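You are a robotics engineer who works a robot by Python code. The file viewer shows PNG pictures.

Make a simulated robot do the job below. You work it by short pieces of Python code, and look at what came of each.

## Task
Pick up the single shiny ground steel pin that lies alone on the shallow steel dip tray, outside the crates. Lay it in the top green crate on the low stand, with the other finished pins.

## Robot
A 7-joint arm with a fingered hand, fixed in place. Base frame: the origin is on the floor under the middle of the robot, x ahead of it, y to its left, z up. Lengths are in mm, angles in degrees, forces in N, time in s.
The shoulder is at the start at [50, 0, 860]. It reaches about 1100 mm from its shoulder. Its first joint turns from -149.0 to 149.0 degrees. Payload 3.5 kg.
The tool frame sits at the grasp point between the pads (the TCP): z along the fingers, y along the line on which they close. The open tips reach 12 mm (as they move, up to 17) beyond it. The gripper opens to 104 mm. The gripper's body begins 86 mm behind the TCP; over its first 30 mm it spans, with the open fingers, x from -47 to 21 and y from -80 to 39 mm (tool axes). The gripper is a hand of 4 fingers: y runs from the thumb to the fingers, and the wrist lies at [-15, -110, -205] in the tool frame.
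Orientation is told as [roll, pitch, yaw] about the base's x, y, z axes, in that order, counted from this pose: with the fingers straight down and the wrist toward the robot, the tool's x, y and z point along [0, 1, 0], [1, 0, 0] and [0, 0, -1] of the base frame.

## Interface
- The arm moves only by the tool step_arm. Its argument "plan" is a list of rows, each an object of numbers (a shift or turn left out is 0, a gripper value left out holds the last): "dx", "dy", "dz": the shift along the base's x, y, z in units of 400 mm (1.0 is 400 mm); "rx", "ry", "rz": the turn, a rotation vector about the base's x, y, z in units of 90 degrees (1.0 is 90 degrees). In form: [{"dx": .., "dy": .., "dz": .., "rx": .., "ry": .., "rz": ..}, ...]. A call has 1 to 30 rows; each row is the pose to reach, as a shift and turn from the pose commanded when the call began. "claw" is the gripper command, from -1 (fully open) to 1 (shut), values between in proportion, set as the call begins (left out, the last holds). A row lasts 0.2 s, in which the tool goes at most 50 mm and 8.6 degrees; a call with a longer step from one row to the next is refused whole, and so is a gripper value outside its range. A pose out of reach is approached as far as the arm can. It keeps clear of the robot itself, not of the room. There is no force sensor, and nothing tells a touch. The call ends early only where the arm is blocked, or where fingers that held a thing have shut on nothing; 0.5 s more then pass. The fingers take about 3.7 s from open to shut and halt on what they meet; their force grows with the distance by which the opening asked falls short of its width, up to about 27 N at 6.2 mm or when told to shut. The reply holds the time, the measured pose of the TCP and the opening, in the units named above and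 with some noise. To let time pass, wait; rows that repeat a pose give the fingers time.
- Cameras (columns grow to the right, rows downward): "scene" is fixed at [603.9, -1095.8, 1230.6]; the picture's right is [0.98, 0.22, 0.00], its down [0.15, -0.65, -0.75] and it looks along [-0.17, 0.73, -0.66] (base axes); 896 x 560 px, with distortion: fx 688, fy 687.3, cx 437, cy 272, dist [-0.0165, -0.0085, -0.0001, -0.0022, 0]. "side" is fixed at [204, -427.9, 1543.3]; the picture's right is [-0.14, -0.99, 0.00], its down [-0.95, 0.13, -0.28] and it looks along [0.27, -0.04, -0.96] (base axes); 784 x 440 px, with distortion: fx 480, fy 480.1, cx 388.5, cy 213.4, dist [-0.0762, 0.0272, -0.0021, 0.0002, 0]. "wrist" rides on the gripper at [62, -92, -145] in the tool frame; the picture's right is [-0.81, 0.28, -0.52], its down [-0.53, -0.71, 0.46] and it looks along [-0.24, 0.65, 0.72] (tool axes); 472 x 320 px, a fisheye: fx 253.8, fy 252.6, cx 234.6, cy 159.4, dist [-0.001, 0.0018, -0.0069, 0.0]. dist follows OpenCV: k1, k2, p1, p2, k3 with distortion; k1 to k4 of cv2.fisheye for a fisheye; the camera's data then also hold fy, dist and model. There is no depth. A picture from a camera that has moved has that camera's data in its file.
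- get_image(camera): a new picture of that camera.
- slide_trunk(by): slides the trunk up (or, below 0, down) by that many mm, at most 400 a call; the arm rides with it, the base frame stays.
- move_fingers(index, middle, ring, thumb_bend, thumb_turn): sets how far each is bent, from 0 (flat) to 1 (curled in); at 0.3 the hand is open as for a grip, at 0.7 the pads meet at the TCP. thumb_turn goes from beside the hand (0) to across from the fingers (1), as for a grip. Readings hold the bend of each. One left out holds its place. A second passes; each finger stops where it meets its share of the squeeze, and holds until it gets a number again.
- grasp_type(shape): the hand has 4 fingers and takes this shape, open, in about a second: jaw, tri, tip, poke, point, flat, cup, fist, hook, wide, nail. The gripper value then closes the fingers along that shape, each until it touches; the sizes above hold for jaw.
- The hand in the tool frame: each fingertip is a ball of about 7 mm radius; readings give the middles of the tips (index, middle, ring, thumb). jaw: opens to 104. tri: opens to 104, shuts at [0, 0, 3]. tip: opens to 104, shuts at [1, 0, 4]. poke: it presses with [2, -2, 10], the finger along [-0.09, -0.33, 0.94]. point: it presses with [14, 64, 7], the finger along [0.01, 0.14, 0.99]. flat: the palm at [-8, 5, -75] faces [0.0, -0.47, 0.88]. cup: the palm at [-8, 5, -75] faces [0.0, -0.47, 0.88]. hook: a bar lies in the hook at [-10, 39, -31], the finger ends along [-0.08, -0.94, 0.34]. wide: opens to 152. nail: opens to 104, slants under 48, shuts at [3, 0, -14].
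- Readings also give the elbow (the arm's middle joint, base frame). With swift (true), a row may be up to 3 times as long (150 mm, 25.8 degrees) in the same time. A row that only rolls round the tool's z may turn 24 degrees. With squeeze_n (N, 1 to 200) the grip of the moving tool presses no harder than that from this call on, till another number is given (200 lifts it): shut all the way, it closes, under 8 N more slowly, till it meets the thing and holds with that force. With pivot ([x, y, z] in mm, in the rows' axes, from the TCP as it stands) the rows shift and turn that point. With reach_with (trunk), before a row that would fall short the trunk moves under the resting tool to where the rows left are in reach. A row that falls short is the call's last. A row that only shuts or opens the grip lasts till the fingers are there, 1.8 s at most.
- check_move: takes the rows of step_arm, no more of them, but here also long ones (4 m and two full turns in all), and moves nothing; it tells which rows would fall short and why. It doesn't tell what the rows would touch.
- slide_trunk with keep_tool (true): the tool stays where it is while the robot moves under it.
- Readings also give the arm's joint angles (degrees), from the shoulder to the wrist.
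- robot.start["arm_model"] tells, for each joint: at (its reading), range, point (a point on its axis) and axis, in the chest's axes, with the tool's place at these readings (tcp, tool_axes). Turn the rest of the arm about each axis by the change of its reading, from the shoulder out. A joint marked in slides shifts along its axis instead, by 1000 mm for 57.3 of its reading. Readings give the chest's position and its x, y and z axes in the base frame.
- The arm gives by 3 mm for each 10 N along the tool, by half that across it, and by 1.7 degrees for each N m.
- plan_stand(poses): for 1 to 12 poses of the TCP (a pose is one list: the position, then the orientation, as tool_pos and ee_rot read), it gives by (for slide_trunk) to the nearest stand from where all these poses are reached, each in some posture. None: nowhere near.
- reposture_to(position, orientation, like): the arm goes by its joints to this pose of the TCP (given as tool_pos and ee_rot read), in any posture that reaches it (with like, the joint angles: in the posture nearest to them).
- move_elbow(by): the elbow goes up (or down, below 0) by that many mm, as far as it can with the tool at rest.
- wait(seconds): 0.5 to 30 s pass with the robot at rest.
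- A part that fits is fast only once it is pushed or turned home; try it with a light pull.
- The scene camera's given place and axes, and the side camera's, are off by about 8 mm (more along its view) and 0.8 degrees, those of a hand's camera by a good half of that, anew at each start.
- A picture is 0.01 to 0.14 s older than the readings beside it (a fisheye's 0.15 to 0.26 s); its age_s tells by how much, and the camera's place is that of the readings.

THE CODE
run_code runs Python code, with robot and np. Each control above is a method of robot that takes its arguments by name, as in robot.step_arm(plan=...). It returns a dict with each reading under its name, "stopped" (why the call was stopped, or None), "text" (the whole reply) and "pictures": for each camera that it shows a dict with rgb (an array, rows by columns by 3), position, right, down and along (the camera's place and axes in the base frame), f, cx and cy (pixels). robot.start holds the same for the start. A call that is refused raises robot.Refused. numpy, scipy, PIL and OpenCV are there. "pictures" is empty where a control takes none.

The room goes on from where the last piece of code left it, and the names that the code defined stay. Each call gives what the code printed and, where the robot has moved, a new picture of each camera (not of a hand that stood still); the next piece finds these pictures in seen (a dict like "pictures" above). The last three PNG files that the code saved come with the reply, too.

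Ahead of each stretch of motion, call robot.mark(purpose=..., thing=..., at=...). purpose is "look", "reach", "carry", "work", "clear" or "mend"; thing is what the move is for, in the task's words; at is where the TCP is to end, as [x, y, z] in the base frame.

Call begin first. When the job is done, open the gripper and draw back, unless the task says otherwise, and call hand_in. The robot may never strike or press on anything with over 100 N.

Request:
begin()

```text
The code runs in /workdir/runs/start0.
time_s: 0.0
tool_pos: [565.7, -326.5, 867.4]
ee_rot: [0.1, 0.1, 0.1]
opening: 103.6
shape: jaw
bend: [0.3, 0.3, 0.3, 0.3, 0.97]
fingertips: [[5.8, 57.5, 2.5], [-11.0, 59.4, 2.7], [-28.1, 59.0, -0.5], [0.0, -58.5, 2.2]]
joint angles: [40.2, 112.0, 4.4, 5.4, 23.0, -82.7, -37.1]
elbow: [383.9, -283.0, 1036.8]
trunk travel left (down, up): [-345.0, 365.0]
chest position: [-0.3, -0.1, 859.8]
chest axes: [[1.0, 0.0002, 0.0005], [-0.0002, 1.0, 0.0001], [-0.0005, -0.0001, 1.0]]
at 0 s; pictures: scene, wrist, side
```

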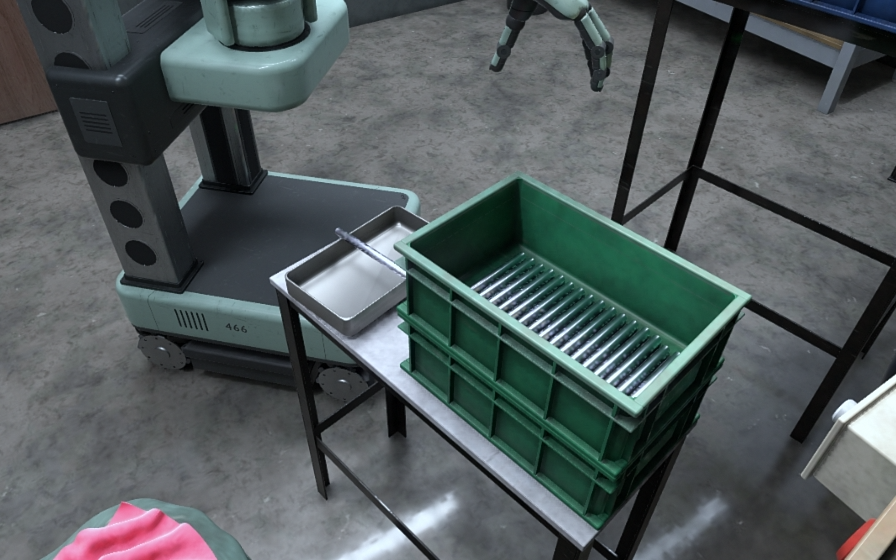

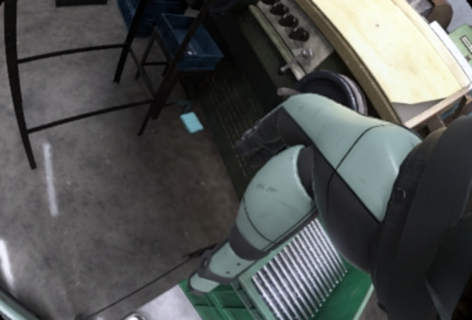

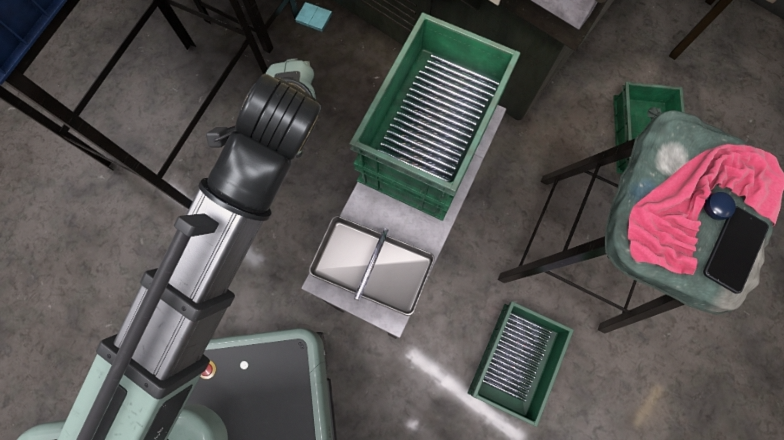

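```python
import cv2, json
from PIL import Image
S=robot.start
print(S.keys())
for k,v in S.items():
    if k!='pictures': print(k,v)
P=S['pictures']
for k,v in P.items(): print(k,{a:b for a,b in v.items() if a!='rgb'})
def crop(pic,box,s,name):
    im=Image.fromarray(pic['rgb']).crop(box); im=im.resize((im.width*s,im.height*s),Image.BICUBIC); im.save(name)
crop(P['scene'],(260,180,460,350),5,'a.png')
crop(P['side'],(290,190,460,350),6,'b.png')
crop(P['side'],(330,0,540,230),4,'c.png')
```

```text
dict_keys(['stopped', 'text', 'time_s', 'tool_pos', 'ee_rot', 'opening', 'shape', 'bend', 'fingertips', 'joint angles', 'elbow', 'trunk travel left (down, up)', 'chest position', 'chest axes', 'pictures', 'arm_model'])
stopped None
text time_s: 0.0
tool_pos: [565.7, -326.5, 867.4]
ee_rot: [0.1, 0.1, 0.1]
opening: 103.6
shape: jaw
bend: [0.3, 0.3, 0.3, 0.3, 0.97]
fingertips: [[5.8, 57.5, 2.5], [-11.0, 59.4, 2.7], [-28.1, 59.0, -0.5], [0.0, -58.5, 2.2]]
joint angles: [40.2, 112.0, 4.4, 5.4, 23.0, -82.7, -37.1]
elbow: [383.9, -283.0, 1036.8]
trunk travel left (down, up): [-345.0, 365.0]
chest position: [-0.3, -0.1, 859.8]
chest axes: [[1.0, 0.0002, 0.0005], [-0.0002, 1.0, 0.0001], [-0.0005, -0.0001, 1.0]]
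time_s 0.0
tool_pos [565.7, -326.5, 867.4]
ee_rot [0.1, 0.1, 0.1]
opening 103.6
shape jaw
bend [0.3, 0.3, 0.3, 0.3, 0.97]
fingertips [[5.8, 57.5, 2.5], [-11.0, 59.4, 2.7], [-28.1, 59.0, -0.5], [0.0, -58.5, 2.2]]
joint angles [40.2, 112.0, 4.4, 5.4, 23.0, -82.7, -37.1]
elbow [383.9, -283.0, 1036.8]
trunk travel left (down, up) [-345.0, 365.0]
chest position [-0.3, -0.1, 859.8]
chest axes [[1.0, 0.0002, 0.0005], [-0.0002, 1.0, 0.0001], [-0.0005, -0.0001, 1.0]]
arm_model {'at': [40.18, 111.99, 4.45, 5.4, 23.05, -82.69, -37.1], 'range': [[-147.0, 147.0], [38.0, 138.0], [0.0, 14.0], [0.0, 14.0], [-164.0, 164.0], [-115.0, 115.0], [-172.0, 172.0]], 'point': [[50.4, 0.1, -129.4], [50.4, 0.1, 0.6], [303.9, -213.8, 134.4], [384.9, -282.2, 177.2], [384.9, -282.2, 177.2], [455.7, -342.0, 214.6], [494.8, -342.0, 162.7]], 'axis': [[-0.0005, -0.0001, -1.0], [-0.6451, -0.7641, 0.0004], [0.7087, -0.5982, 0.3742], [0.7087, -0.5982, 0.3742], [0.7087, -0.5982, 0.3742], [-0.4818, -0.7977, -0.3627], [0.6014, 0.0, -0.799]], 'slides': [False, False, True, True, False, False, False], 'tcp': [566.1, -327.0, 9.3], 'tool_axes': [[-0.0001, 1.0, -0.0001], [1.0, 0.0001, -0.0005], [-0.0005, -0.0001, -1.0]]}
scene {'position': array([  603.9, -1095.8,  1230.6]), 'right': array([0.9752, 0.2213, 0.    ]), 'down': array([ 0.1469, -0.6475, -0.7478]), 'along': array([-0.1655,  0.7292, -0.6639]), 'f': 688.0, 'cx': 437.0, 'cy': 272.0, 'fy': 687.3, 'dist': array([-0.0165, -0.0085, -0.0001, -0.0022,  0.    ]), 'model': 'radial', 'age_s': 0.065}
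wrist {'position': array([ 474.9, -265.7, 1013.7]), 'right': array([ 0.2746, -0.8093,  0.5192]), 'down': array([-0.7125, -0.5338, -0.4554]), 'along': array([ 0.6457, -0.2449, -0.7232]), 'f': 253.8, 'cx': 234.6, 'cy': 159.4, 'fy': 252.6, 'dist': array([-0.001 ,  0.0018, -0.0069,  0.    ]), 'model': 'fisheye', 'age_s': 0.216}
side {'position': array([ 204. , -427.9, 1543.3]), 'right': array([-0.1356, -0.9908,  0.    ]), 'down': array([-0.9526,  0.1304, -0.275 ]), 'along': array([ 0.2724, -0.0373, -0.9615]), 'f': 480.0, 'cx': 388.5, 'cy': 213.4, 'fy': 480.1, 'dist': array([-0.0762,  0.0272, -0.0021,  0.0002,  0.    ]), 'model': 'radial', 'age_s': 0.087}
at 0 s; pictures: a.png, b.png, c.png
```

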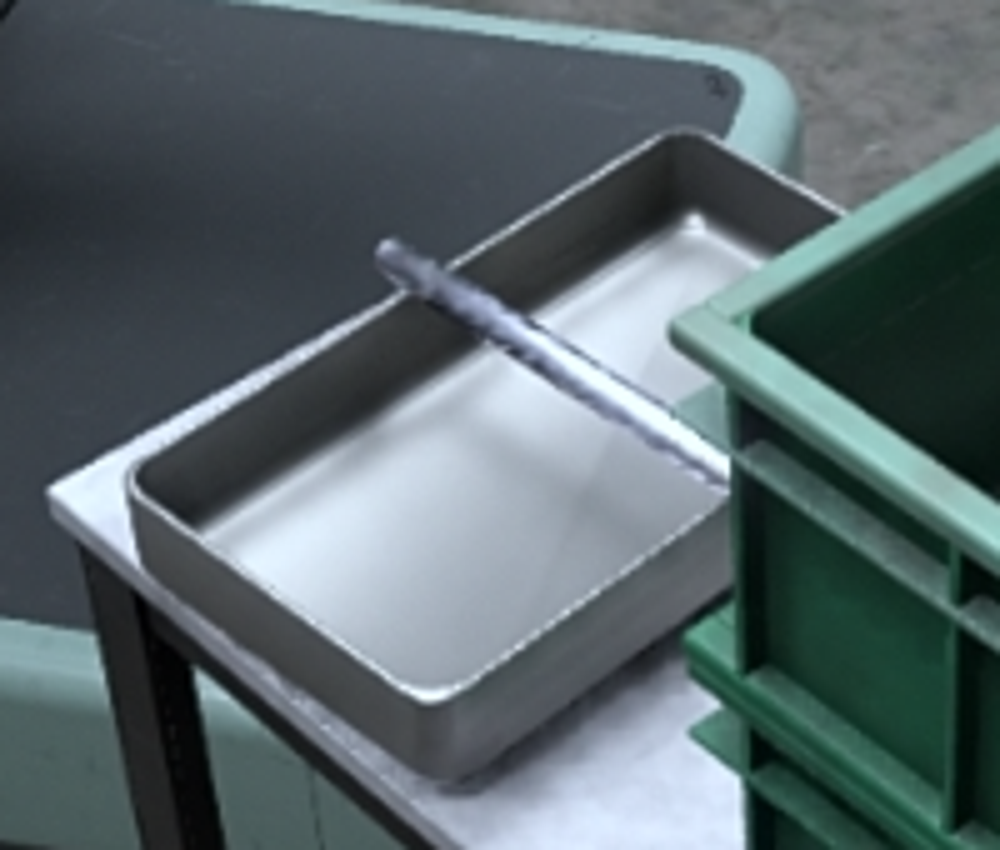

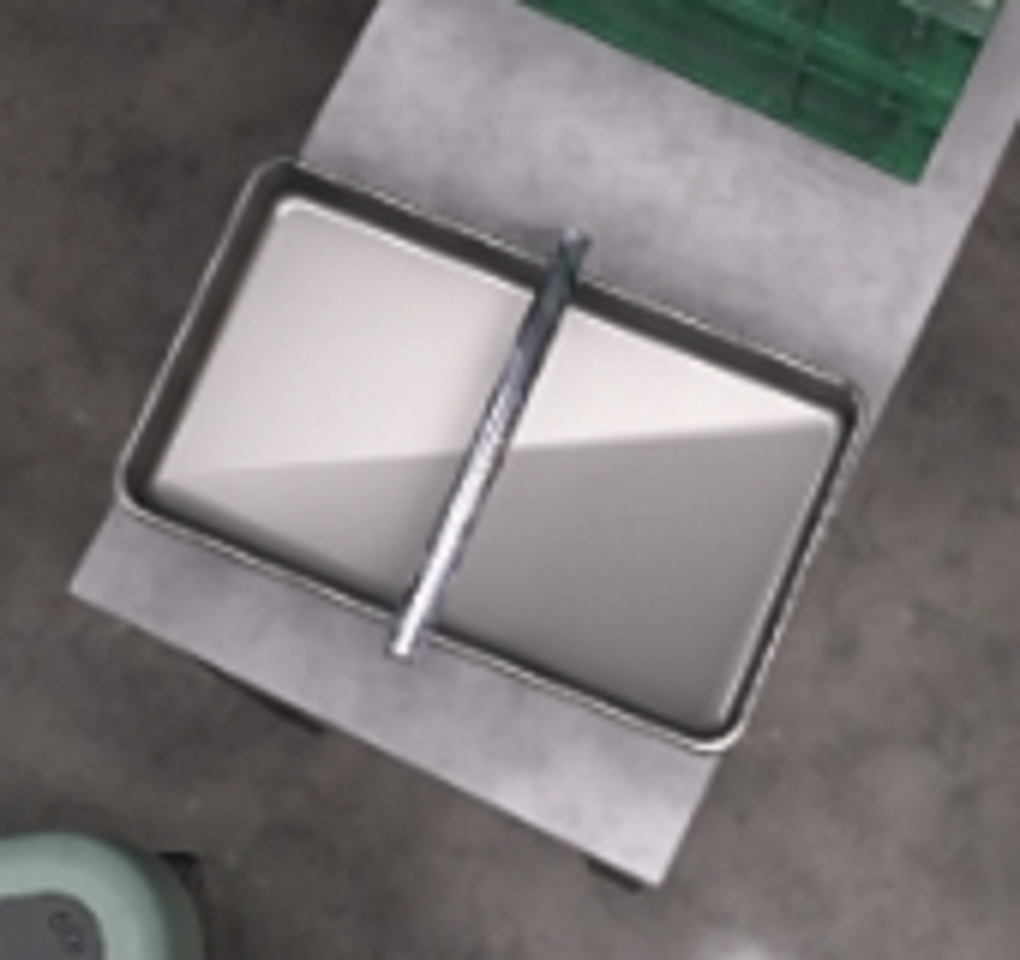

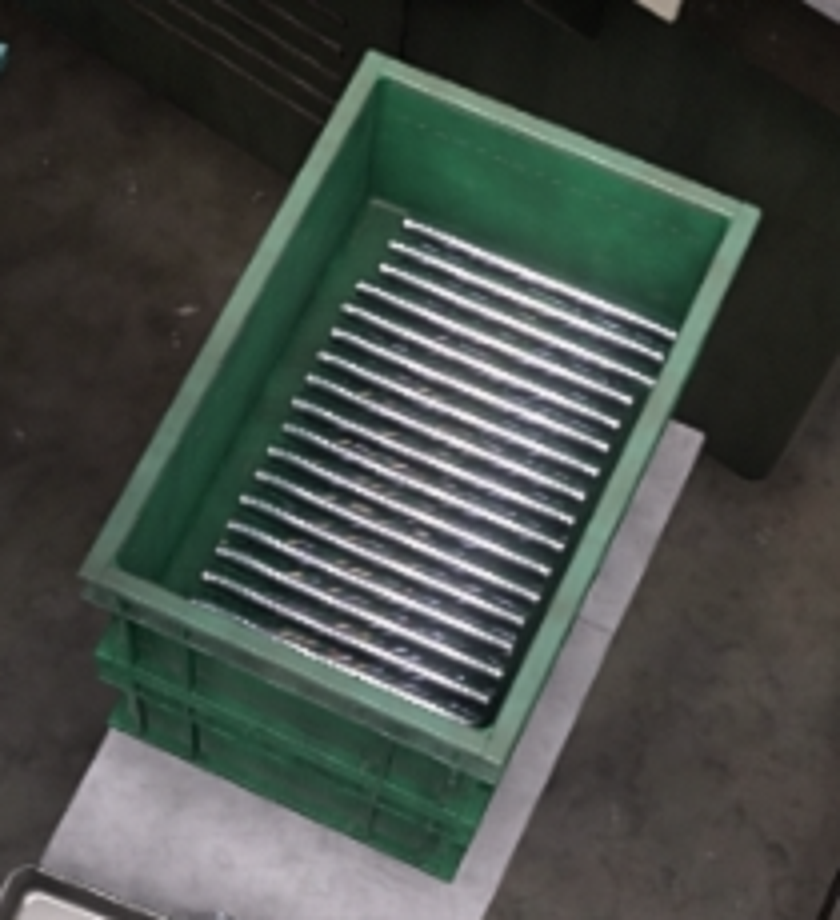

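```python
crop(P['scene'],(380,160,770,440),3,'a.png')
crop(P['scene'],(470,0,640,110),6,'b.png')
crop(P['wrist'],(0,0,472,320),3,'c.png')
```

```text
at 0 s; pictures: a.png, b.png, c.png
```

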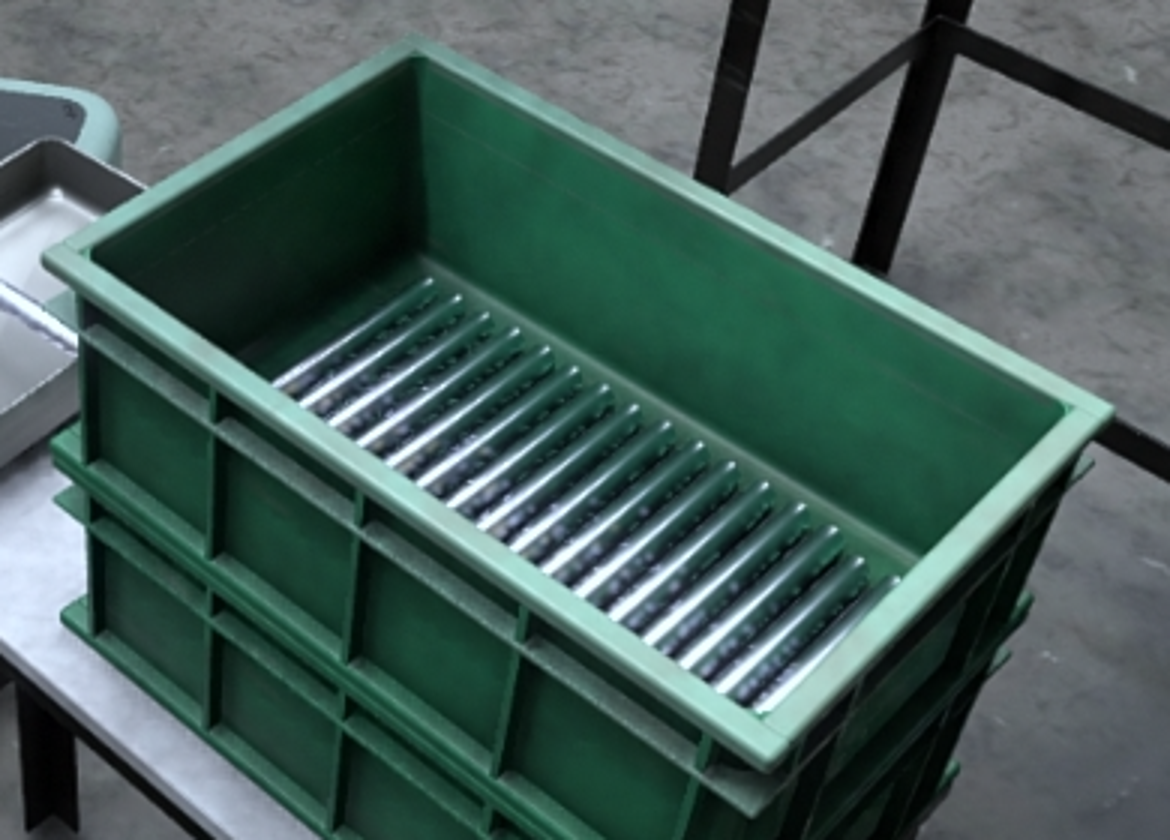

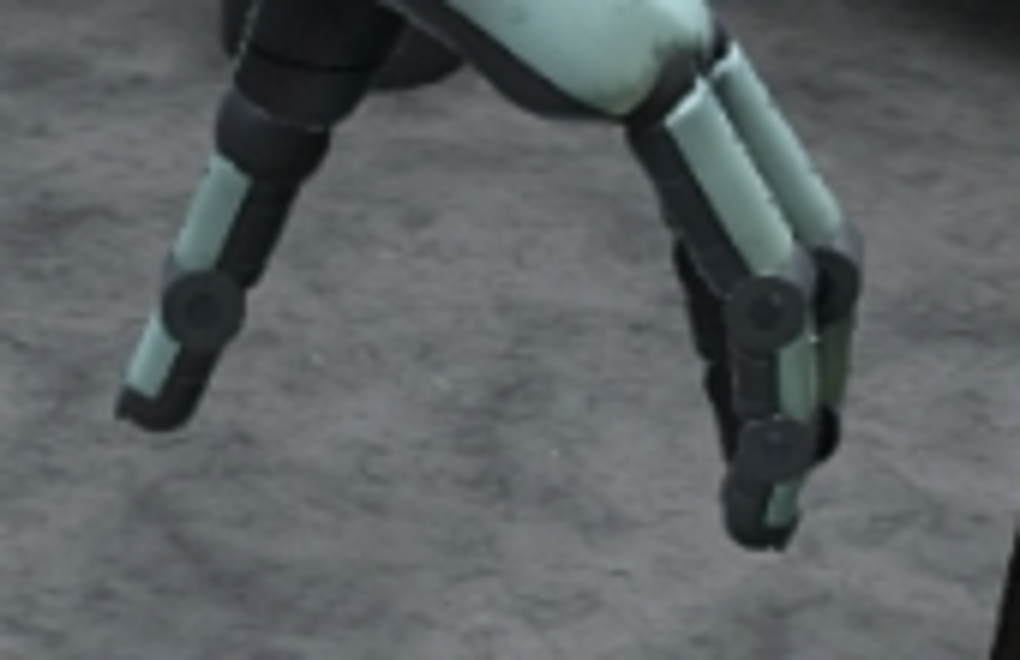

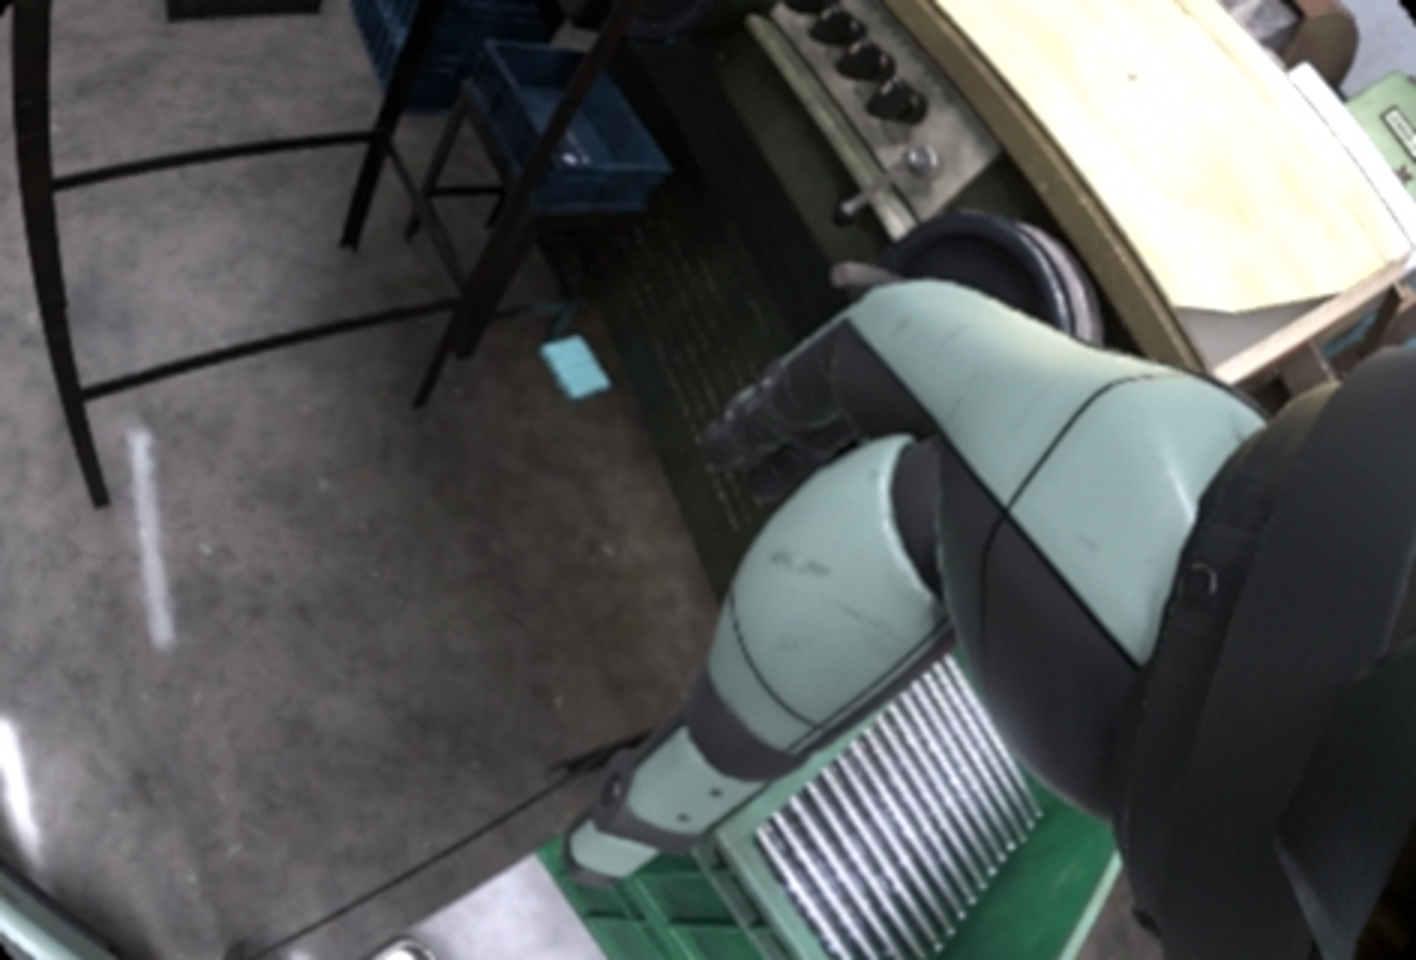

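```python
from scipy.spatial.transform import Rotation as Rot
from scipy.optimize import least_squares
def camR(p): return np.array([p['right'],p['down'],p['along']])
def ray(p,uv):
    K=np.array([[p['f'],0,p['cx']],[0,p['fy'],p['cy']],[0,0,1.]])
    pts=np.array(uv,float).reshape(1,1,2)
    if p['model']=='fisheye': n=cv2.fisheye.undistortPoints(pts,K,np.array(p['dist'],float))
    else: n=cv2.undistortPoints(pts,K,np.array(p['dist'],float))
    d=camR(p).T@np.array([*n.ravel(),1.]); return np.array(p['position'],float),d/np.linalg.norm(d)
def proj(p,X):
    X=np.atleast_2d(np.array(X,float)); c=(X-p['position'])@camR(p).T
    K=np.array([[p['f'],0,p['cx']],[0,p['fy'],p['cy']],[0,0,1.]])
    if p['model']=='fisheye':
        r=np.hypot(c[:,0],c[:,1]); th=np.arctan2(r,c[:,2]); k=p['dist']
        td=th*(1+k[0]*th**2+k[1]*th**4+k[2]*th**6+k[3]*th**8)
        return np.c_[p['f']*td*c[:,0]/r+p['cx'],p['fy']*td*c[:,1]/r+p['cy']]
    u,_=cv2.projectPoints(c,np.zeros(3),np.zeros(3),K,np.array(p['dist'],float)); return u.reshape(-1,2)
def tri(rs):
    A=np.zeros((3,3));b=np.zeros(3)
    for o,d in rs:
        M=np.eye(3)-np.outer(d,d);A+=M;b+=M@o
    X=np.linalg.solve(A,b); return X,[float(np.linalg.norm(np.cross(X-o,d))) for o,d in rs]
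def atz(p,uv,z):
    o,d=ray(p,uv); return o+d*(z-o[2])/d[2]
def px(o,s,uv): return np.array(o)+(np.array(uv)+0.5)/s-0.5
sc3=lambda *u:px((380,160),3,u); sd4=lambda *u:px((330,0),4,u); sc5=lambda *u:px((260,180),5,u); sd6=lambda *u:px((290,190),6,u)
M={'A':(sc3(413,35),sd4(82,573)),'B':(sc3(43,255),sd4(499,765)),'C':(sc3(772,757),sd4(760,209)),'D':(sc3(1114,410),sd4(369,49)),
'stand':(sc5(48,490),sd6(660,885)),'t1':(sc5(132,478),sd6(728,745)),'t2':(sc5(430,703),sd6(858,392)),'t3':(sc5(683,130),sd6(122,497)),'pin':(sc5(385,255),sd6(398,655)),
'cb':(sc3(61,617),sd4(450,882)), 'pin_last':(sc3(897,580),sd4(405,223))}
np.set_printoptions(precision=1,suppress=True)
for k,(a,b) in M.items(): print(k,*tri([ray(P['scene'],a),ray(P['side'],b)]))
T=np.array(S['tool_pos']); R0=np.array([[0,1,0],[1,0,0],[0,0,-1.]]).T
tips=T+np.array(S['fingertips'])@R0.T
print((proj(P['scene'],tips)-[470,0]+.5)*6-.5)
print((proj(P['wrist'],tips)+.5)*3-.5)
```

```text
A [ 548.3 -410.4  785.9] [3.675597185195219, 3.675597185195254]
B [ 441.5 -572.4  783.6] [1.6264560353824926, 1.6264560353824136]
C [ 686.7 -737.1  789.6] [2.3787334212345086, 2.378733421234401]
D [ 793.7 -573.5  788.1] [5.188107948084003, 5.188107948083962]
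stand [ 222.  -453.8  590.1] [2.862479035435625, 2.862479035435652]
t1 [ 261.8 -479.7  624.8] [1.9312511140609572, 1.9312511140609812]
t2 [ 366.  -539.1  623.7] [3.9796431844423217, 3.9796431844423688]
t3 [ 364.1 -299.   626.9] [3.1946996987358176, 3.194699698735709]
pin [ 301.1 -381.6  632.1] [4.053947693852443, 4.053947693852413]
cb [ 441.5 -572.4  595.6] [2.131825436139287, 2.1318254361391165]
pin_last [ 744.7 -589.7  714.6] [6.631468366083386, 6.631468366083603]
[[776.4 482.5]
 [782.1 523. ]
 [778.4 547.7]
 [185.4 433.9]]
[[732.8 449.4]
 [779.9 476.4]
 [830.7 503.1]
 [612.4 851.6]]
at 0 s; pictures: none, as the robot has not moved
```

```python
def avg(cam,n=8):
    ims=[];
    for i in range(n):
        r=robot.get_image(camera=cam); p=r['pictures'][cam]; ims.append(p['rgb'].astype(float))
    q=dict(p); q['rgb']=np.clip(np.mean(ims,0)+.5,0,255).astype(np.uint8); return q
A0={c:avg(c) for c in ['scene','side','wrist']}
def crop(pic,box,s,name,g=1.0,pts=None):
    a=(255*(pic['rgb']/255.)**g).astype(np.uint8)
    im=Image.fromarray(a).crop(box); im=np.array(im.resize((im.width*s,im.height*s),Image.LANCZOS))
    if pts is not None:
        for u in pts:
            v=(np.array(u)-box[:2]+.5)*s-.5; cv2.circle(im,(int(round(v[0])),int(round(v[1]))),2,(255,0,0),-1)
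    Image.fromarray(im).save(name)
crop(A0['scene'],(325,215,415,290),12,'a.png')
crop(A0['side'],(335,220,410,305),12,'b.png')
crop(A0['scene'],(465,235,690,410),5,'c.png',0.7)
```

```text
at 0 s; pictures: a.png, b.png, c.png
```

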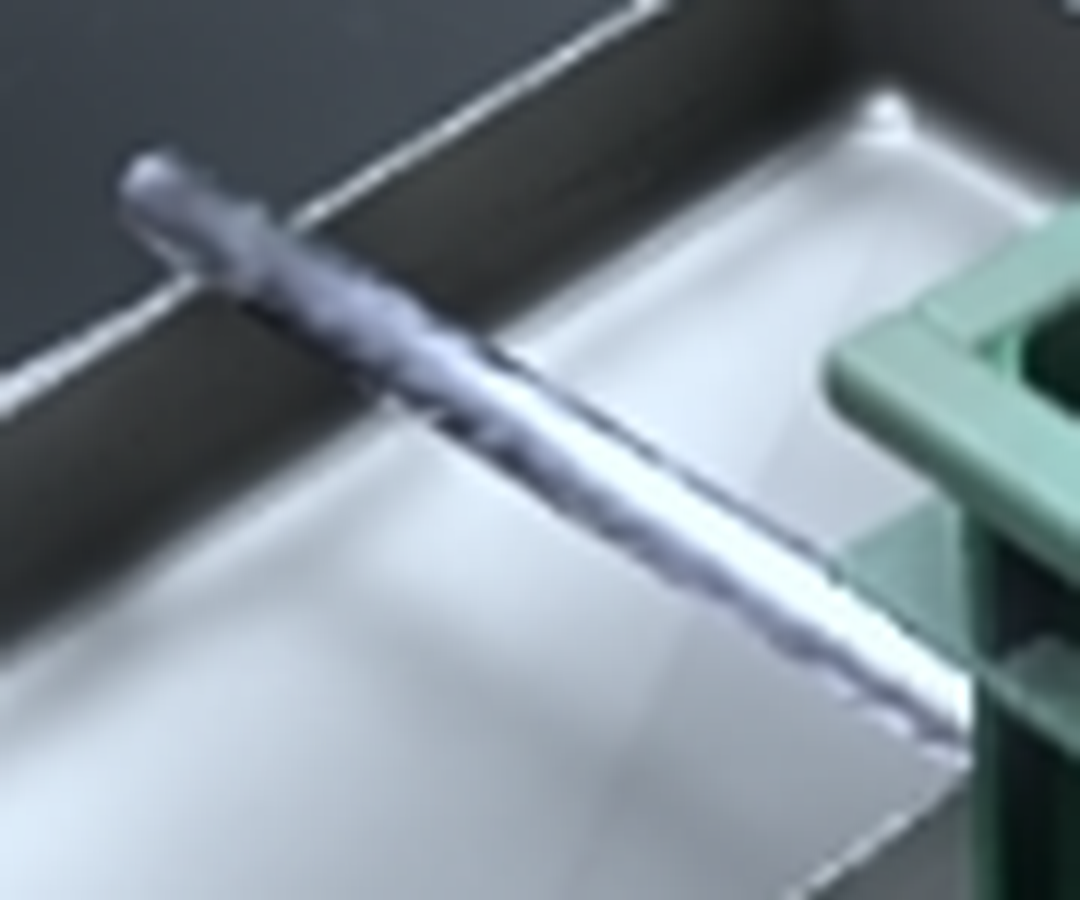

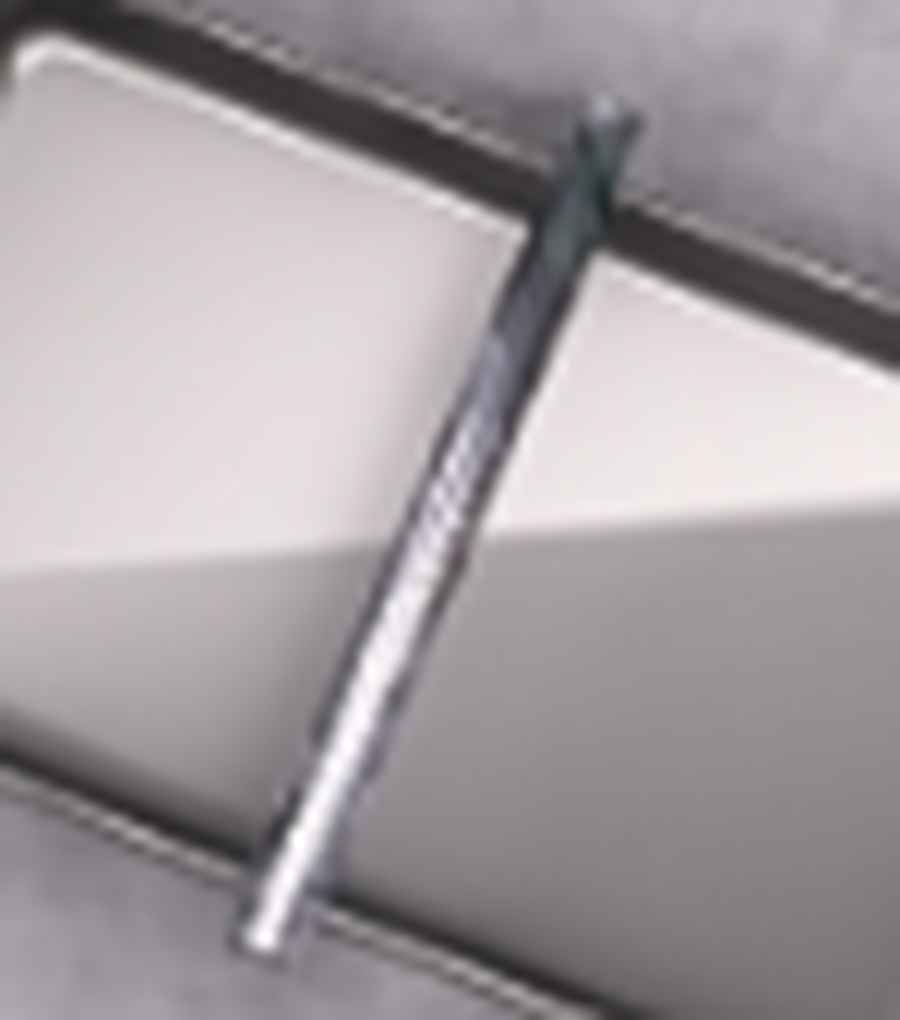

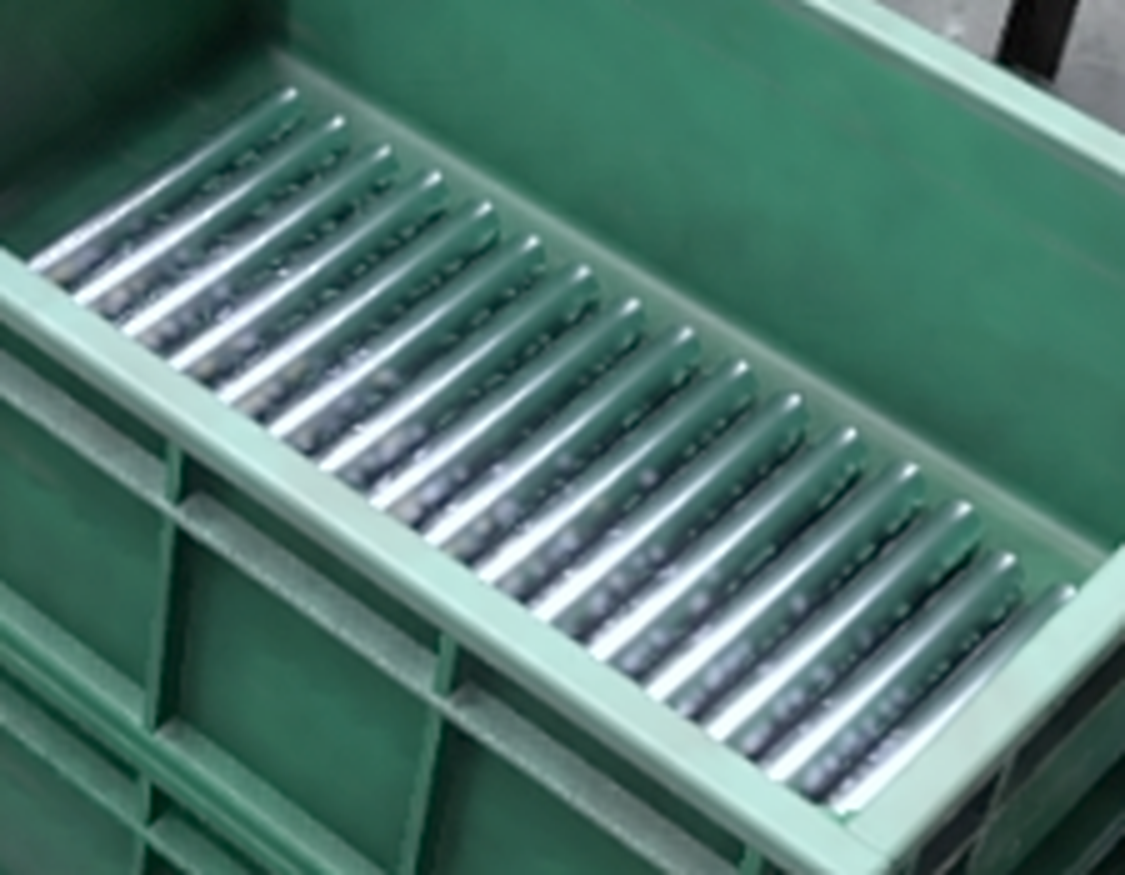

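```python
s12=lambda *u:px((335,220),12,u); c12=lambda *u:px((325,215),12,u); c5=lambda *u:px((465,235),5,u)
print(tri([ray(P['scene'],c12(148,190)),ray(P['side'],s12(260,950))]))
e1=atz(P['side'],s12(260,952),631); e2=atz(P['side'],s12(610,100),631)
print(e1,e2,(e1+e2)/2,np.linalg.norm(e2-e1),np.degrees(np.arctan2(*(e2-e1)[[1,0]])))
f1=atz(P['scene'],c12(148,190),631); f2=atz(P['scene'],c12(940,700),631); print(f1,f2,np.degrees(np.arctan2(*(f2-f1)[[1,0]])))
scp=[(290,93),(338,122),(385,150),(433,177),(485,208),(532,241),(582,271),(632,304),(685,333),(740,367),(793,400),(849,434),(909,469),(962,508),(1007,560),(1068,592)]
sdp=[(193,602),(206,575),(219,550),(231,524),(243,498),(258,475),(271,451),(287,427),(296,403),(309,378),(321,355),(335,332),(346,308),(359,286),(383,267),(392,244),(407,223)]
for off in (0,1):
    print('off',off)
    for i in (0,5,10,13,14,15): print(i,*tri([ray(P['scene'],c5(*scp[i])),ray(P['side'],sd4(*sdp[i+off]))]))
def rows_to(pos_list,rot_list,p0,Rc):
    rows=[]
    for p,R in zip(pos_list,rot_list):
        d=(np.array(p)-p0)/400; rv=Rot.from_matrix(R@Rc.T).as_rotvec(degrees=True)/90
        rows.append(dict(dx=float(d[0]),dy=float(d[1]),dz=float(d[2]),rx=float(rv[0]),ry=float(rv[1]),rz=float(rv[2])))
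    return rows
def Ryaw(y,r=0,p=0): return Rot.from_euler('xyz',[r,p,y],degrees=True).as_matrix()@R0
for y in (60,-120):
    r=robot.check_move(plan=rows_to([[362,-415,800],[362,-415,700],[362,-415,631],[362,-415,830],[615,-575,830],[615,-575,715]],[Ryaw(y)]*4+[Ryaw(-33.5)]*2,T,R0)); print(y,r['text'])
```

```text
(array([ 301.3, -382.1,  632.8]), [3.6964540751331487, 3.6964540751331634])
[ 304.5 -380.1  631. ] [ 434.1 -453.2  631. ] [ 369.3 -416.7  631. ] 148.78368848166662 -29.417180525210295
[ 297.4 -382.2  631. ] [ 411.2 -448.8  631. ] -30.330968824325666
off 0
0 [ 566.3 -458.2  702.3] [2.179811261402713, 2.179811261402662]
5 [ 627.4 -498.   702.5] [2.618779662937213, 2.618779662937379]
10 [ 687.  -537.8  703.6] [3.006925873935039, 3.0069258739348403]
13 [ 722.8 -562.4  703.7] [3.2325242709839084, 3.232524270983794]
14 [ 731.7 -575.9  704.2] [3.2471850334056787, 3.2471850334061023]
15 [ 743.8 -582.5  704.6] [3.4059784721283446, 3.405978472128238]
off 1
0 [ 570.4 -467.1  712.5] [6.301443890846586, 6.301443890846351]
5 [ 630.2 -506.2  712.4] [6.327462505826364, 6.327462505826465]
10 [ 688.7 -546.   714.1] [6.596081487509226, 6.596081487509225]
13 [ 721.6 -574.1  716.7] [5.079479050681681, 5.079479050681569]
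14 [ 733.4 -581.7  713.4] [7.4760488947896455, 7.476048894789421]
15 [ 744.1 -590.5  715.4] [6.6423225438228535, 6.642322543822793]
60 would fall short: row 1, 2, 3, 4, 5 (row 1: the arm would meet the robot's body; short by 146.0 mm and 37.0 degrees; another posture of the arm reaches the last pose; with reach_with the robot looks for a place from which the rows are in reach)
fingertips at the last pose, as now bent (base frame): [[667.0, -603.0, 713.0], [658.0, -617.0, 712.0], [649.0, -631.0, 716.0], [566.0, -543.0, 714.0]]
-120 every row is in reach
fingertips at the last pose, as now bent (base frame): [[667.0, -603.0, 713.0], [658.0, -617.0, 712.0], [649.0, -631.0, 716.0], [566.0, -543.0, 714.0]]
at 0 s; pictures: scene, wrist, side
```

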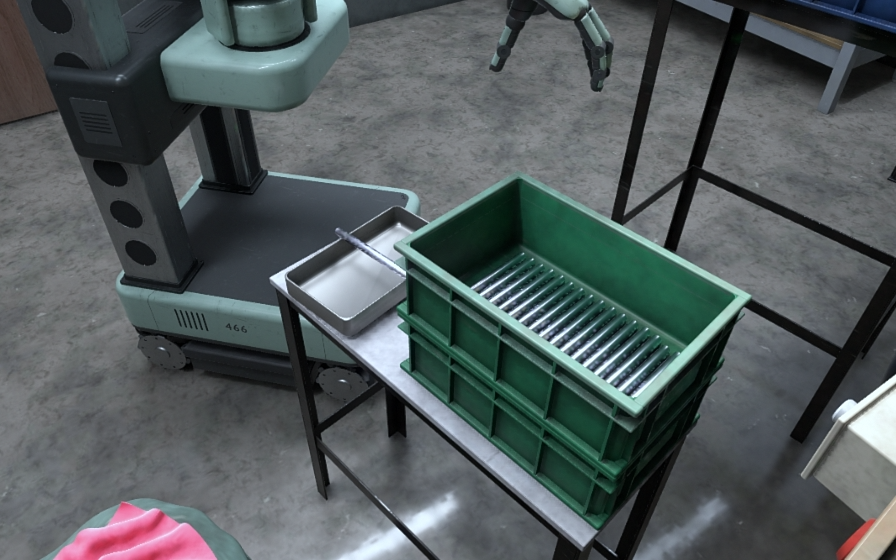

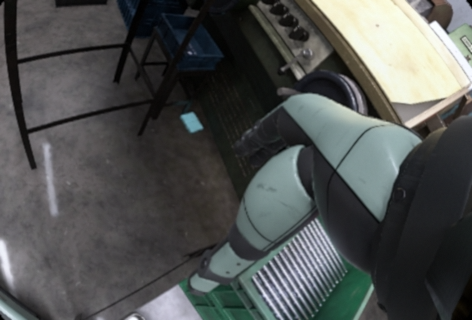

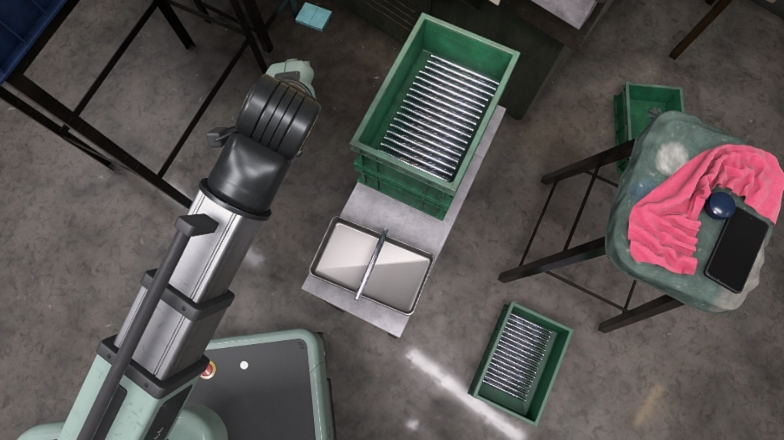

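```python
def bez(C,t):
    C=[np.array(c,float) for c in C]
    while len(C)>1: C=[a*(1-t)+b*t for a,b in zip(C[:-1],C[1:])]
    return C[0]
def ease(n,a=0.25):
    t=(np.arange(n)+.5)/n; v=np.minimum(1,np.minimum(t,1-t)/a); return np.cumsum(v)/v.sum()
cmd_p=np.array([566.,-327,868]); cmd_R=R0.copy()
goal=np.array([366.,-418,680]); ts=ease(20)
pl=[bez([cmd_p,[420,-370,868],[366,-418,840],goal],t) for t in ts]
rl=[Ryaw(-120*t) for t in ts]
print(max(np.linalg.norm(np.diff([cmd_p]+pl,axis=0),axis=1)), max(np.diff(ts))*120)
rows=rows_to(pl,rl,cmd_p,cmd_R)
c=robot.check_move(plan=rows); print(c['text'])
if 'every row' in c['text']:
    robot.mark(purpose='reach',thing='steel pin on the dip tray',at=[366,-418,632])
    r=robot.grasp_type(shape='tri'); print(r['text'])
    r=robot.step_arm(plan=rows,claw=0.1); print(r['text']); cmd_p=goal; cmd_R=rl[-1]; r1=r
```

```text
23.946741642146655 8.000000000000005
every row is in reach
fingertips at the last pose, as now bent (base frame): [[342.0, -471.0, 678.0], [327.0, -464.0, 677.0], [312.0, -455.0, 681.0], [395.0, -367.0, 679.0]]
time_s: 0.9
tool_pos: [565.7, -326.6, 867.4]
ee_rot: [0.1, 0.1, 0.1]
opening: 102.1
shape: tri
bend: [0.31, 0.3, 0.92, 0.3, 0.97]
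fingertips: [[7.8, 58.6, 2.8], [-8.7, 58.5, 4.2], [-25.3, -6.2, -50.8], [0.0, -58.5, 2.2]]
joint angles: [40.2, 112.0, 4.4, 5.4, 23.0, -82.7, -37.1]
elbow: [383.9, -283.0, 1036.8]
trunk travel left (down, up): [-345.0, 365.0]
chest position: [-0.3, -0.1, 859.8]
chest axes: [[1.0, 0.0, 0.0005], [0.0, 1.0, 0.0001], [-0.0005, -0.0001, 1.0]]
time_s: 5.3
tool_pos: [366.6, -418.0, 679.4]
ee_rot: [0.1, 0.1, -119.9]
opening: 45.9
shape: tri
bend: [0.52, 0.52, 0.95, 0.53, 1.0]
fingertips: [[8.8, 30.4, 3.3], [-8.2, 31.6, 4.3], [-25.6, -6.7, -54.3], [-0.1, -30.6, 2.2]]
joint angles: [41.2, 93.0, 1.8, 2.7, -36.2, -85.6, 79.2]
elbow: [332.6, -248.9, 878.9]
joints allow a turn about the tool's z of: [50.0, -190.0]
trunk travel left (down, up): [-345.0, 365.0]
chest position: [-0.4, -0.1, 859.8]
chest axes: [[1.0, 0.0, 0.0006], [0.0, 1.0, 0.0001], [-0.0006, -0.0001, 1.0]]
at 5 s; pictures: scene, wrist, side
```

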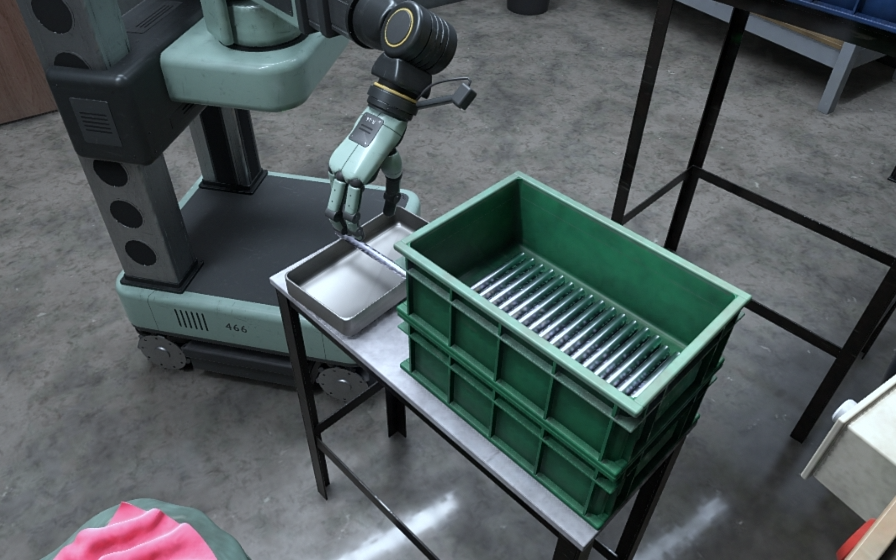

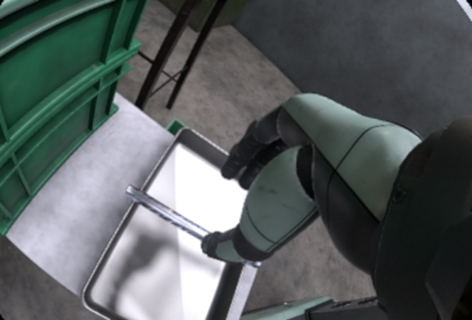

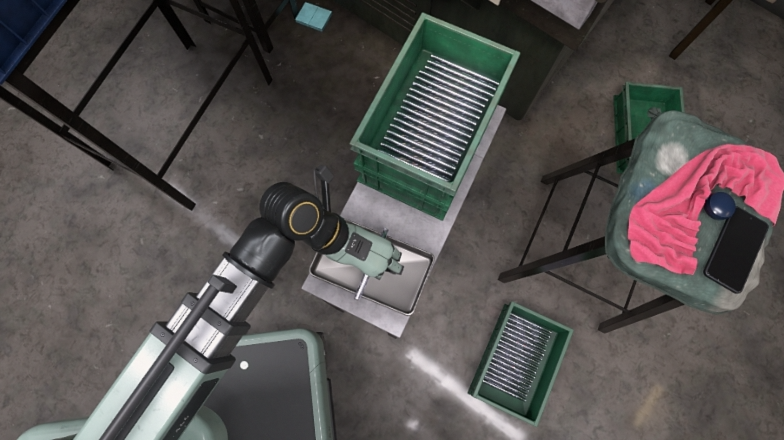

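```python
A1={c:avg(c) for c in ['scene','side','wrist']}
def tipsw(r): return np.array(r['tool_pos'])+np.array(r['fingertips'])@(Rot.from_euler('xyz',r['ee_rot'],degrees=True).as_matrix()@R0).T
tp1=tipsw(r1); print(tp1)
print({a:b for a,b in A1['wrist'].items() if a!='rgb'})
crop(A1['scene'],(315,160,415,260),10,'a.png',0.6,proj(A1['scene'],tp1))
crop(A1['wrist'],(100,115,290,290),6,'b.png',0.7,proj(A1['wrist'],np.r_[tp1,[e1,e2]]))
crop(A1['side'],(320,210,420,310),10,'c.png',0.7,proj(A1['side'],tp1))
```

```text
[[ 359.1 -448.7  676.1]
 [ 343.7 -441.3  675. ]
 [ 347.6 -399.5  733.7]
 [ 381.8 -391.4  677.3]]
{'position': array([ 466.2, -370.2,  824.2]), 'right': array([-0.8,  0.2,  0.5]), 'down': array([-0.1,  0.9, -0.5]), 'along': array([-0.5, -0.4, -0.7]), 'f': 253.8, 'cx': 234.6, 'cy': 159.4, 'fy': 252.6, 'dist': array([-0.,  0., -0.,  0.]), 'model': 'fisheye', 'age_s': 0.225}
at 5 s; pictures: a.png, b.png, c.png
```

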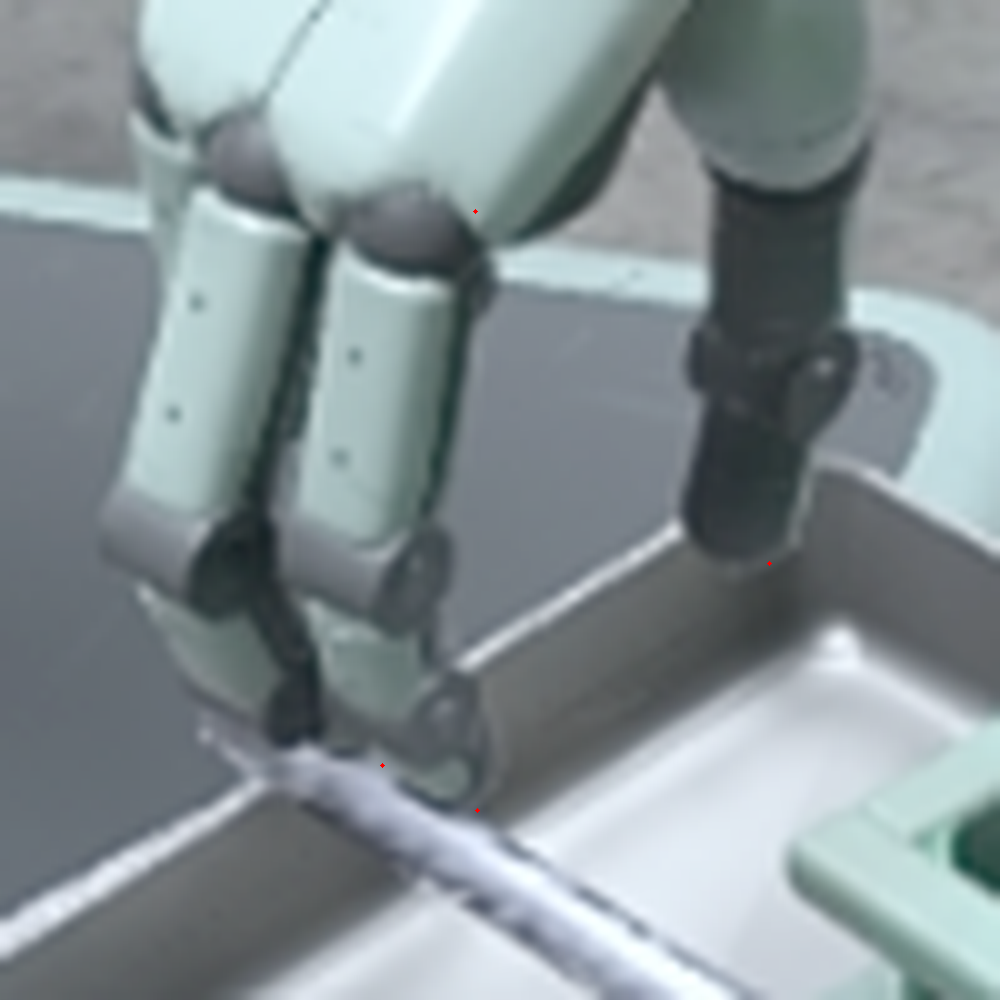

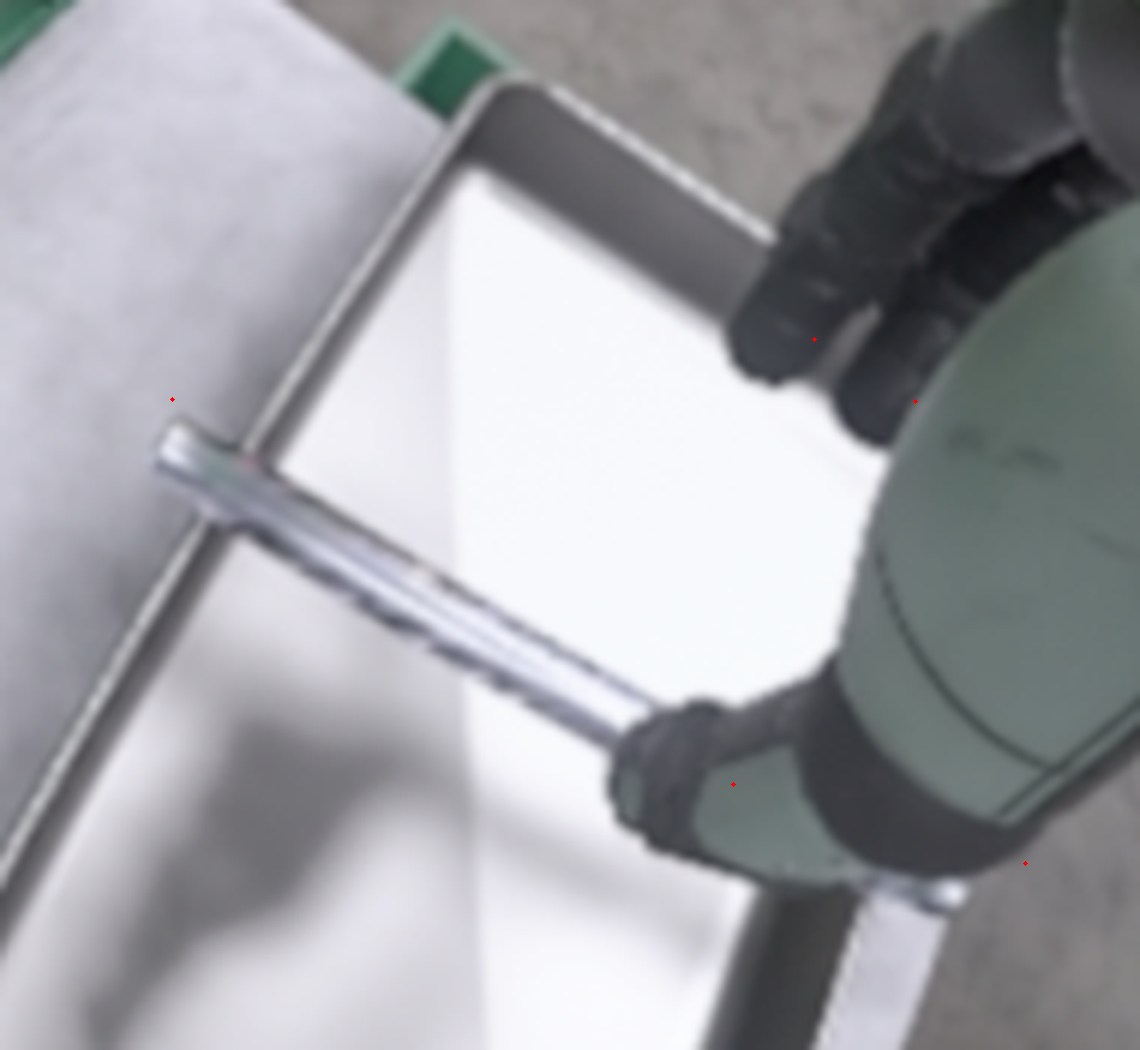

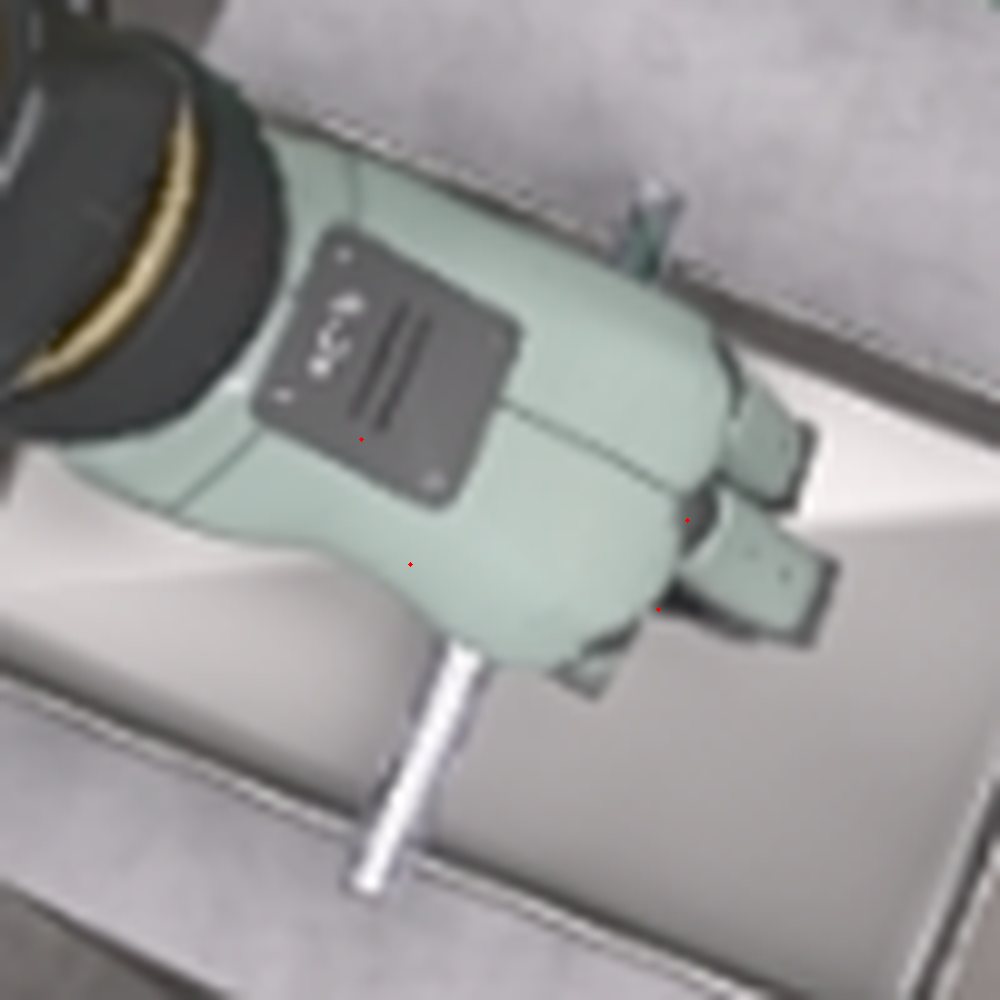

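```python
crop(A1['wrist'],(0,0,320,320),4,'a.png',0.7)
tp0=tipsw(S)
crop(A0['scene'],(480,30,625,100),9,'b.png',0.6,proj(A0['scene'],tp0))
crop(A0['wrist'],(110,100,390,320),5,'c.png',0.55,proj(A0['wrist'],tp0))
```

```text
at 5 s; pictures: a.png, b.png, c.png
```

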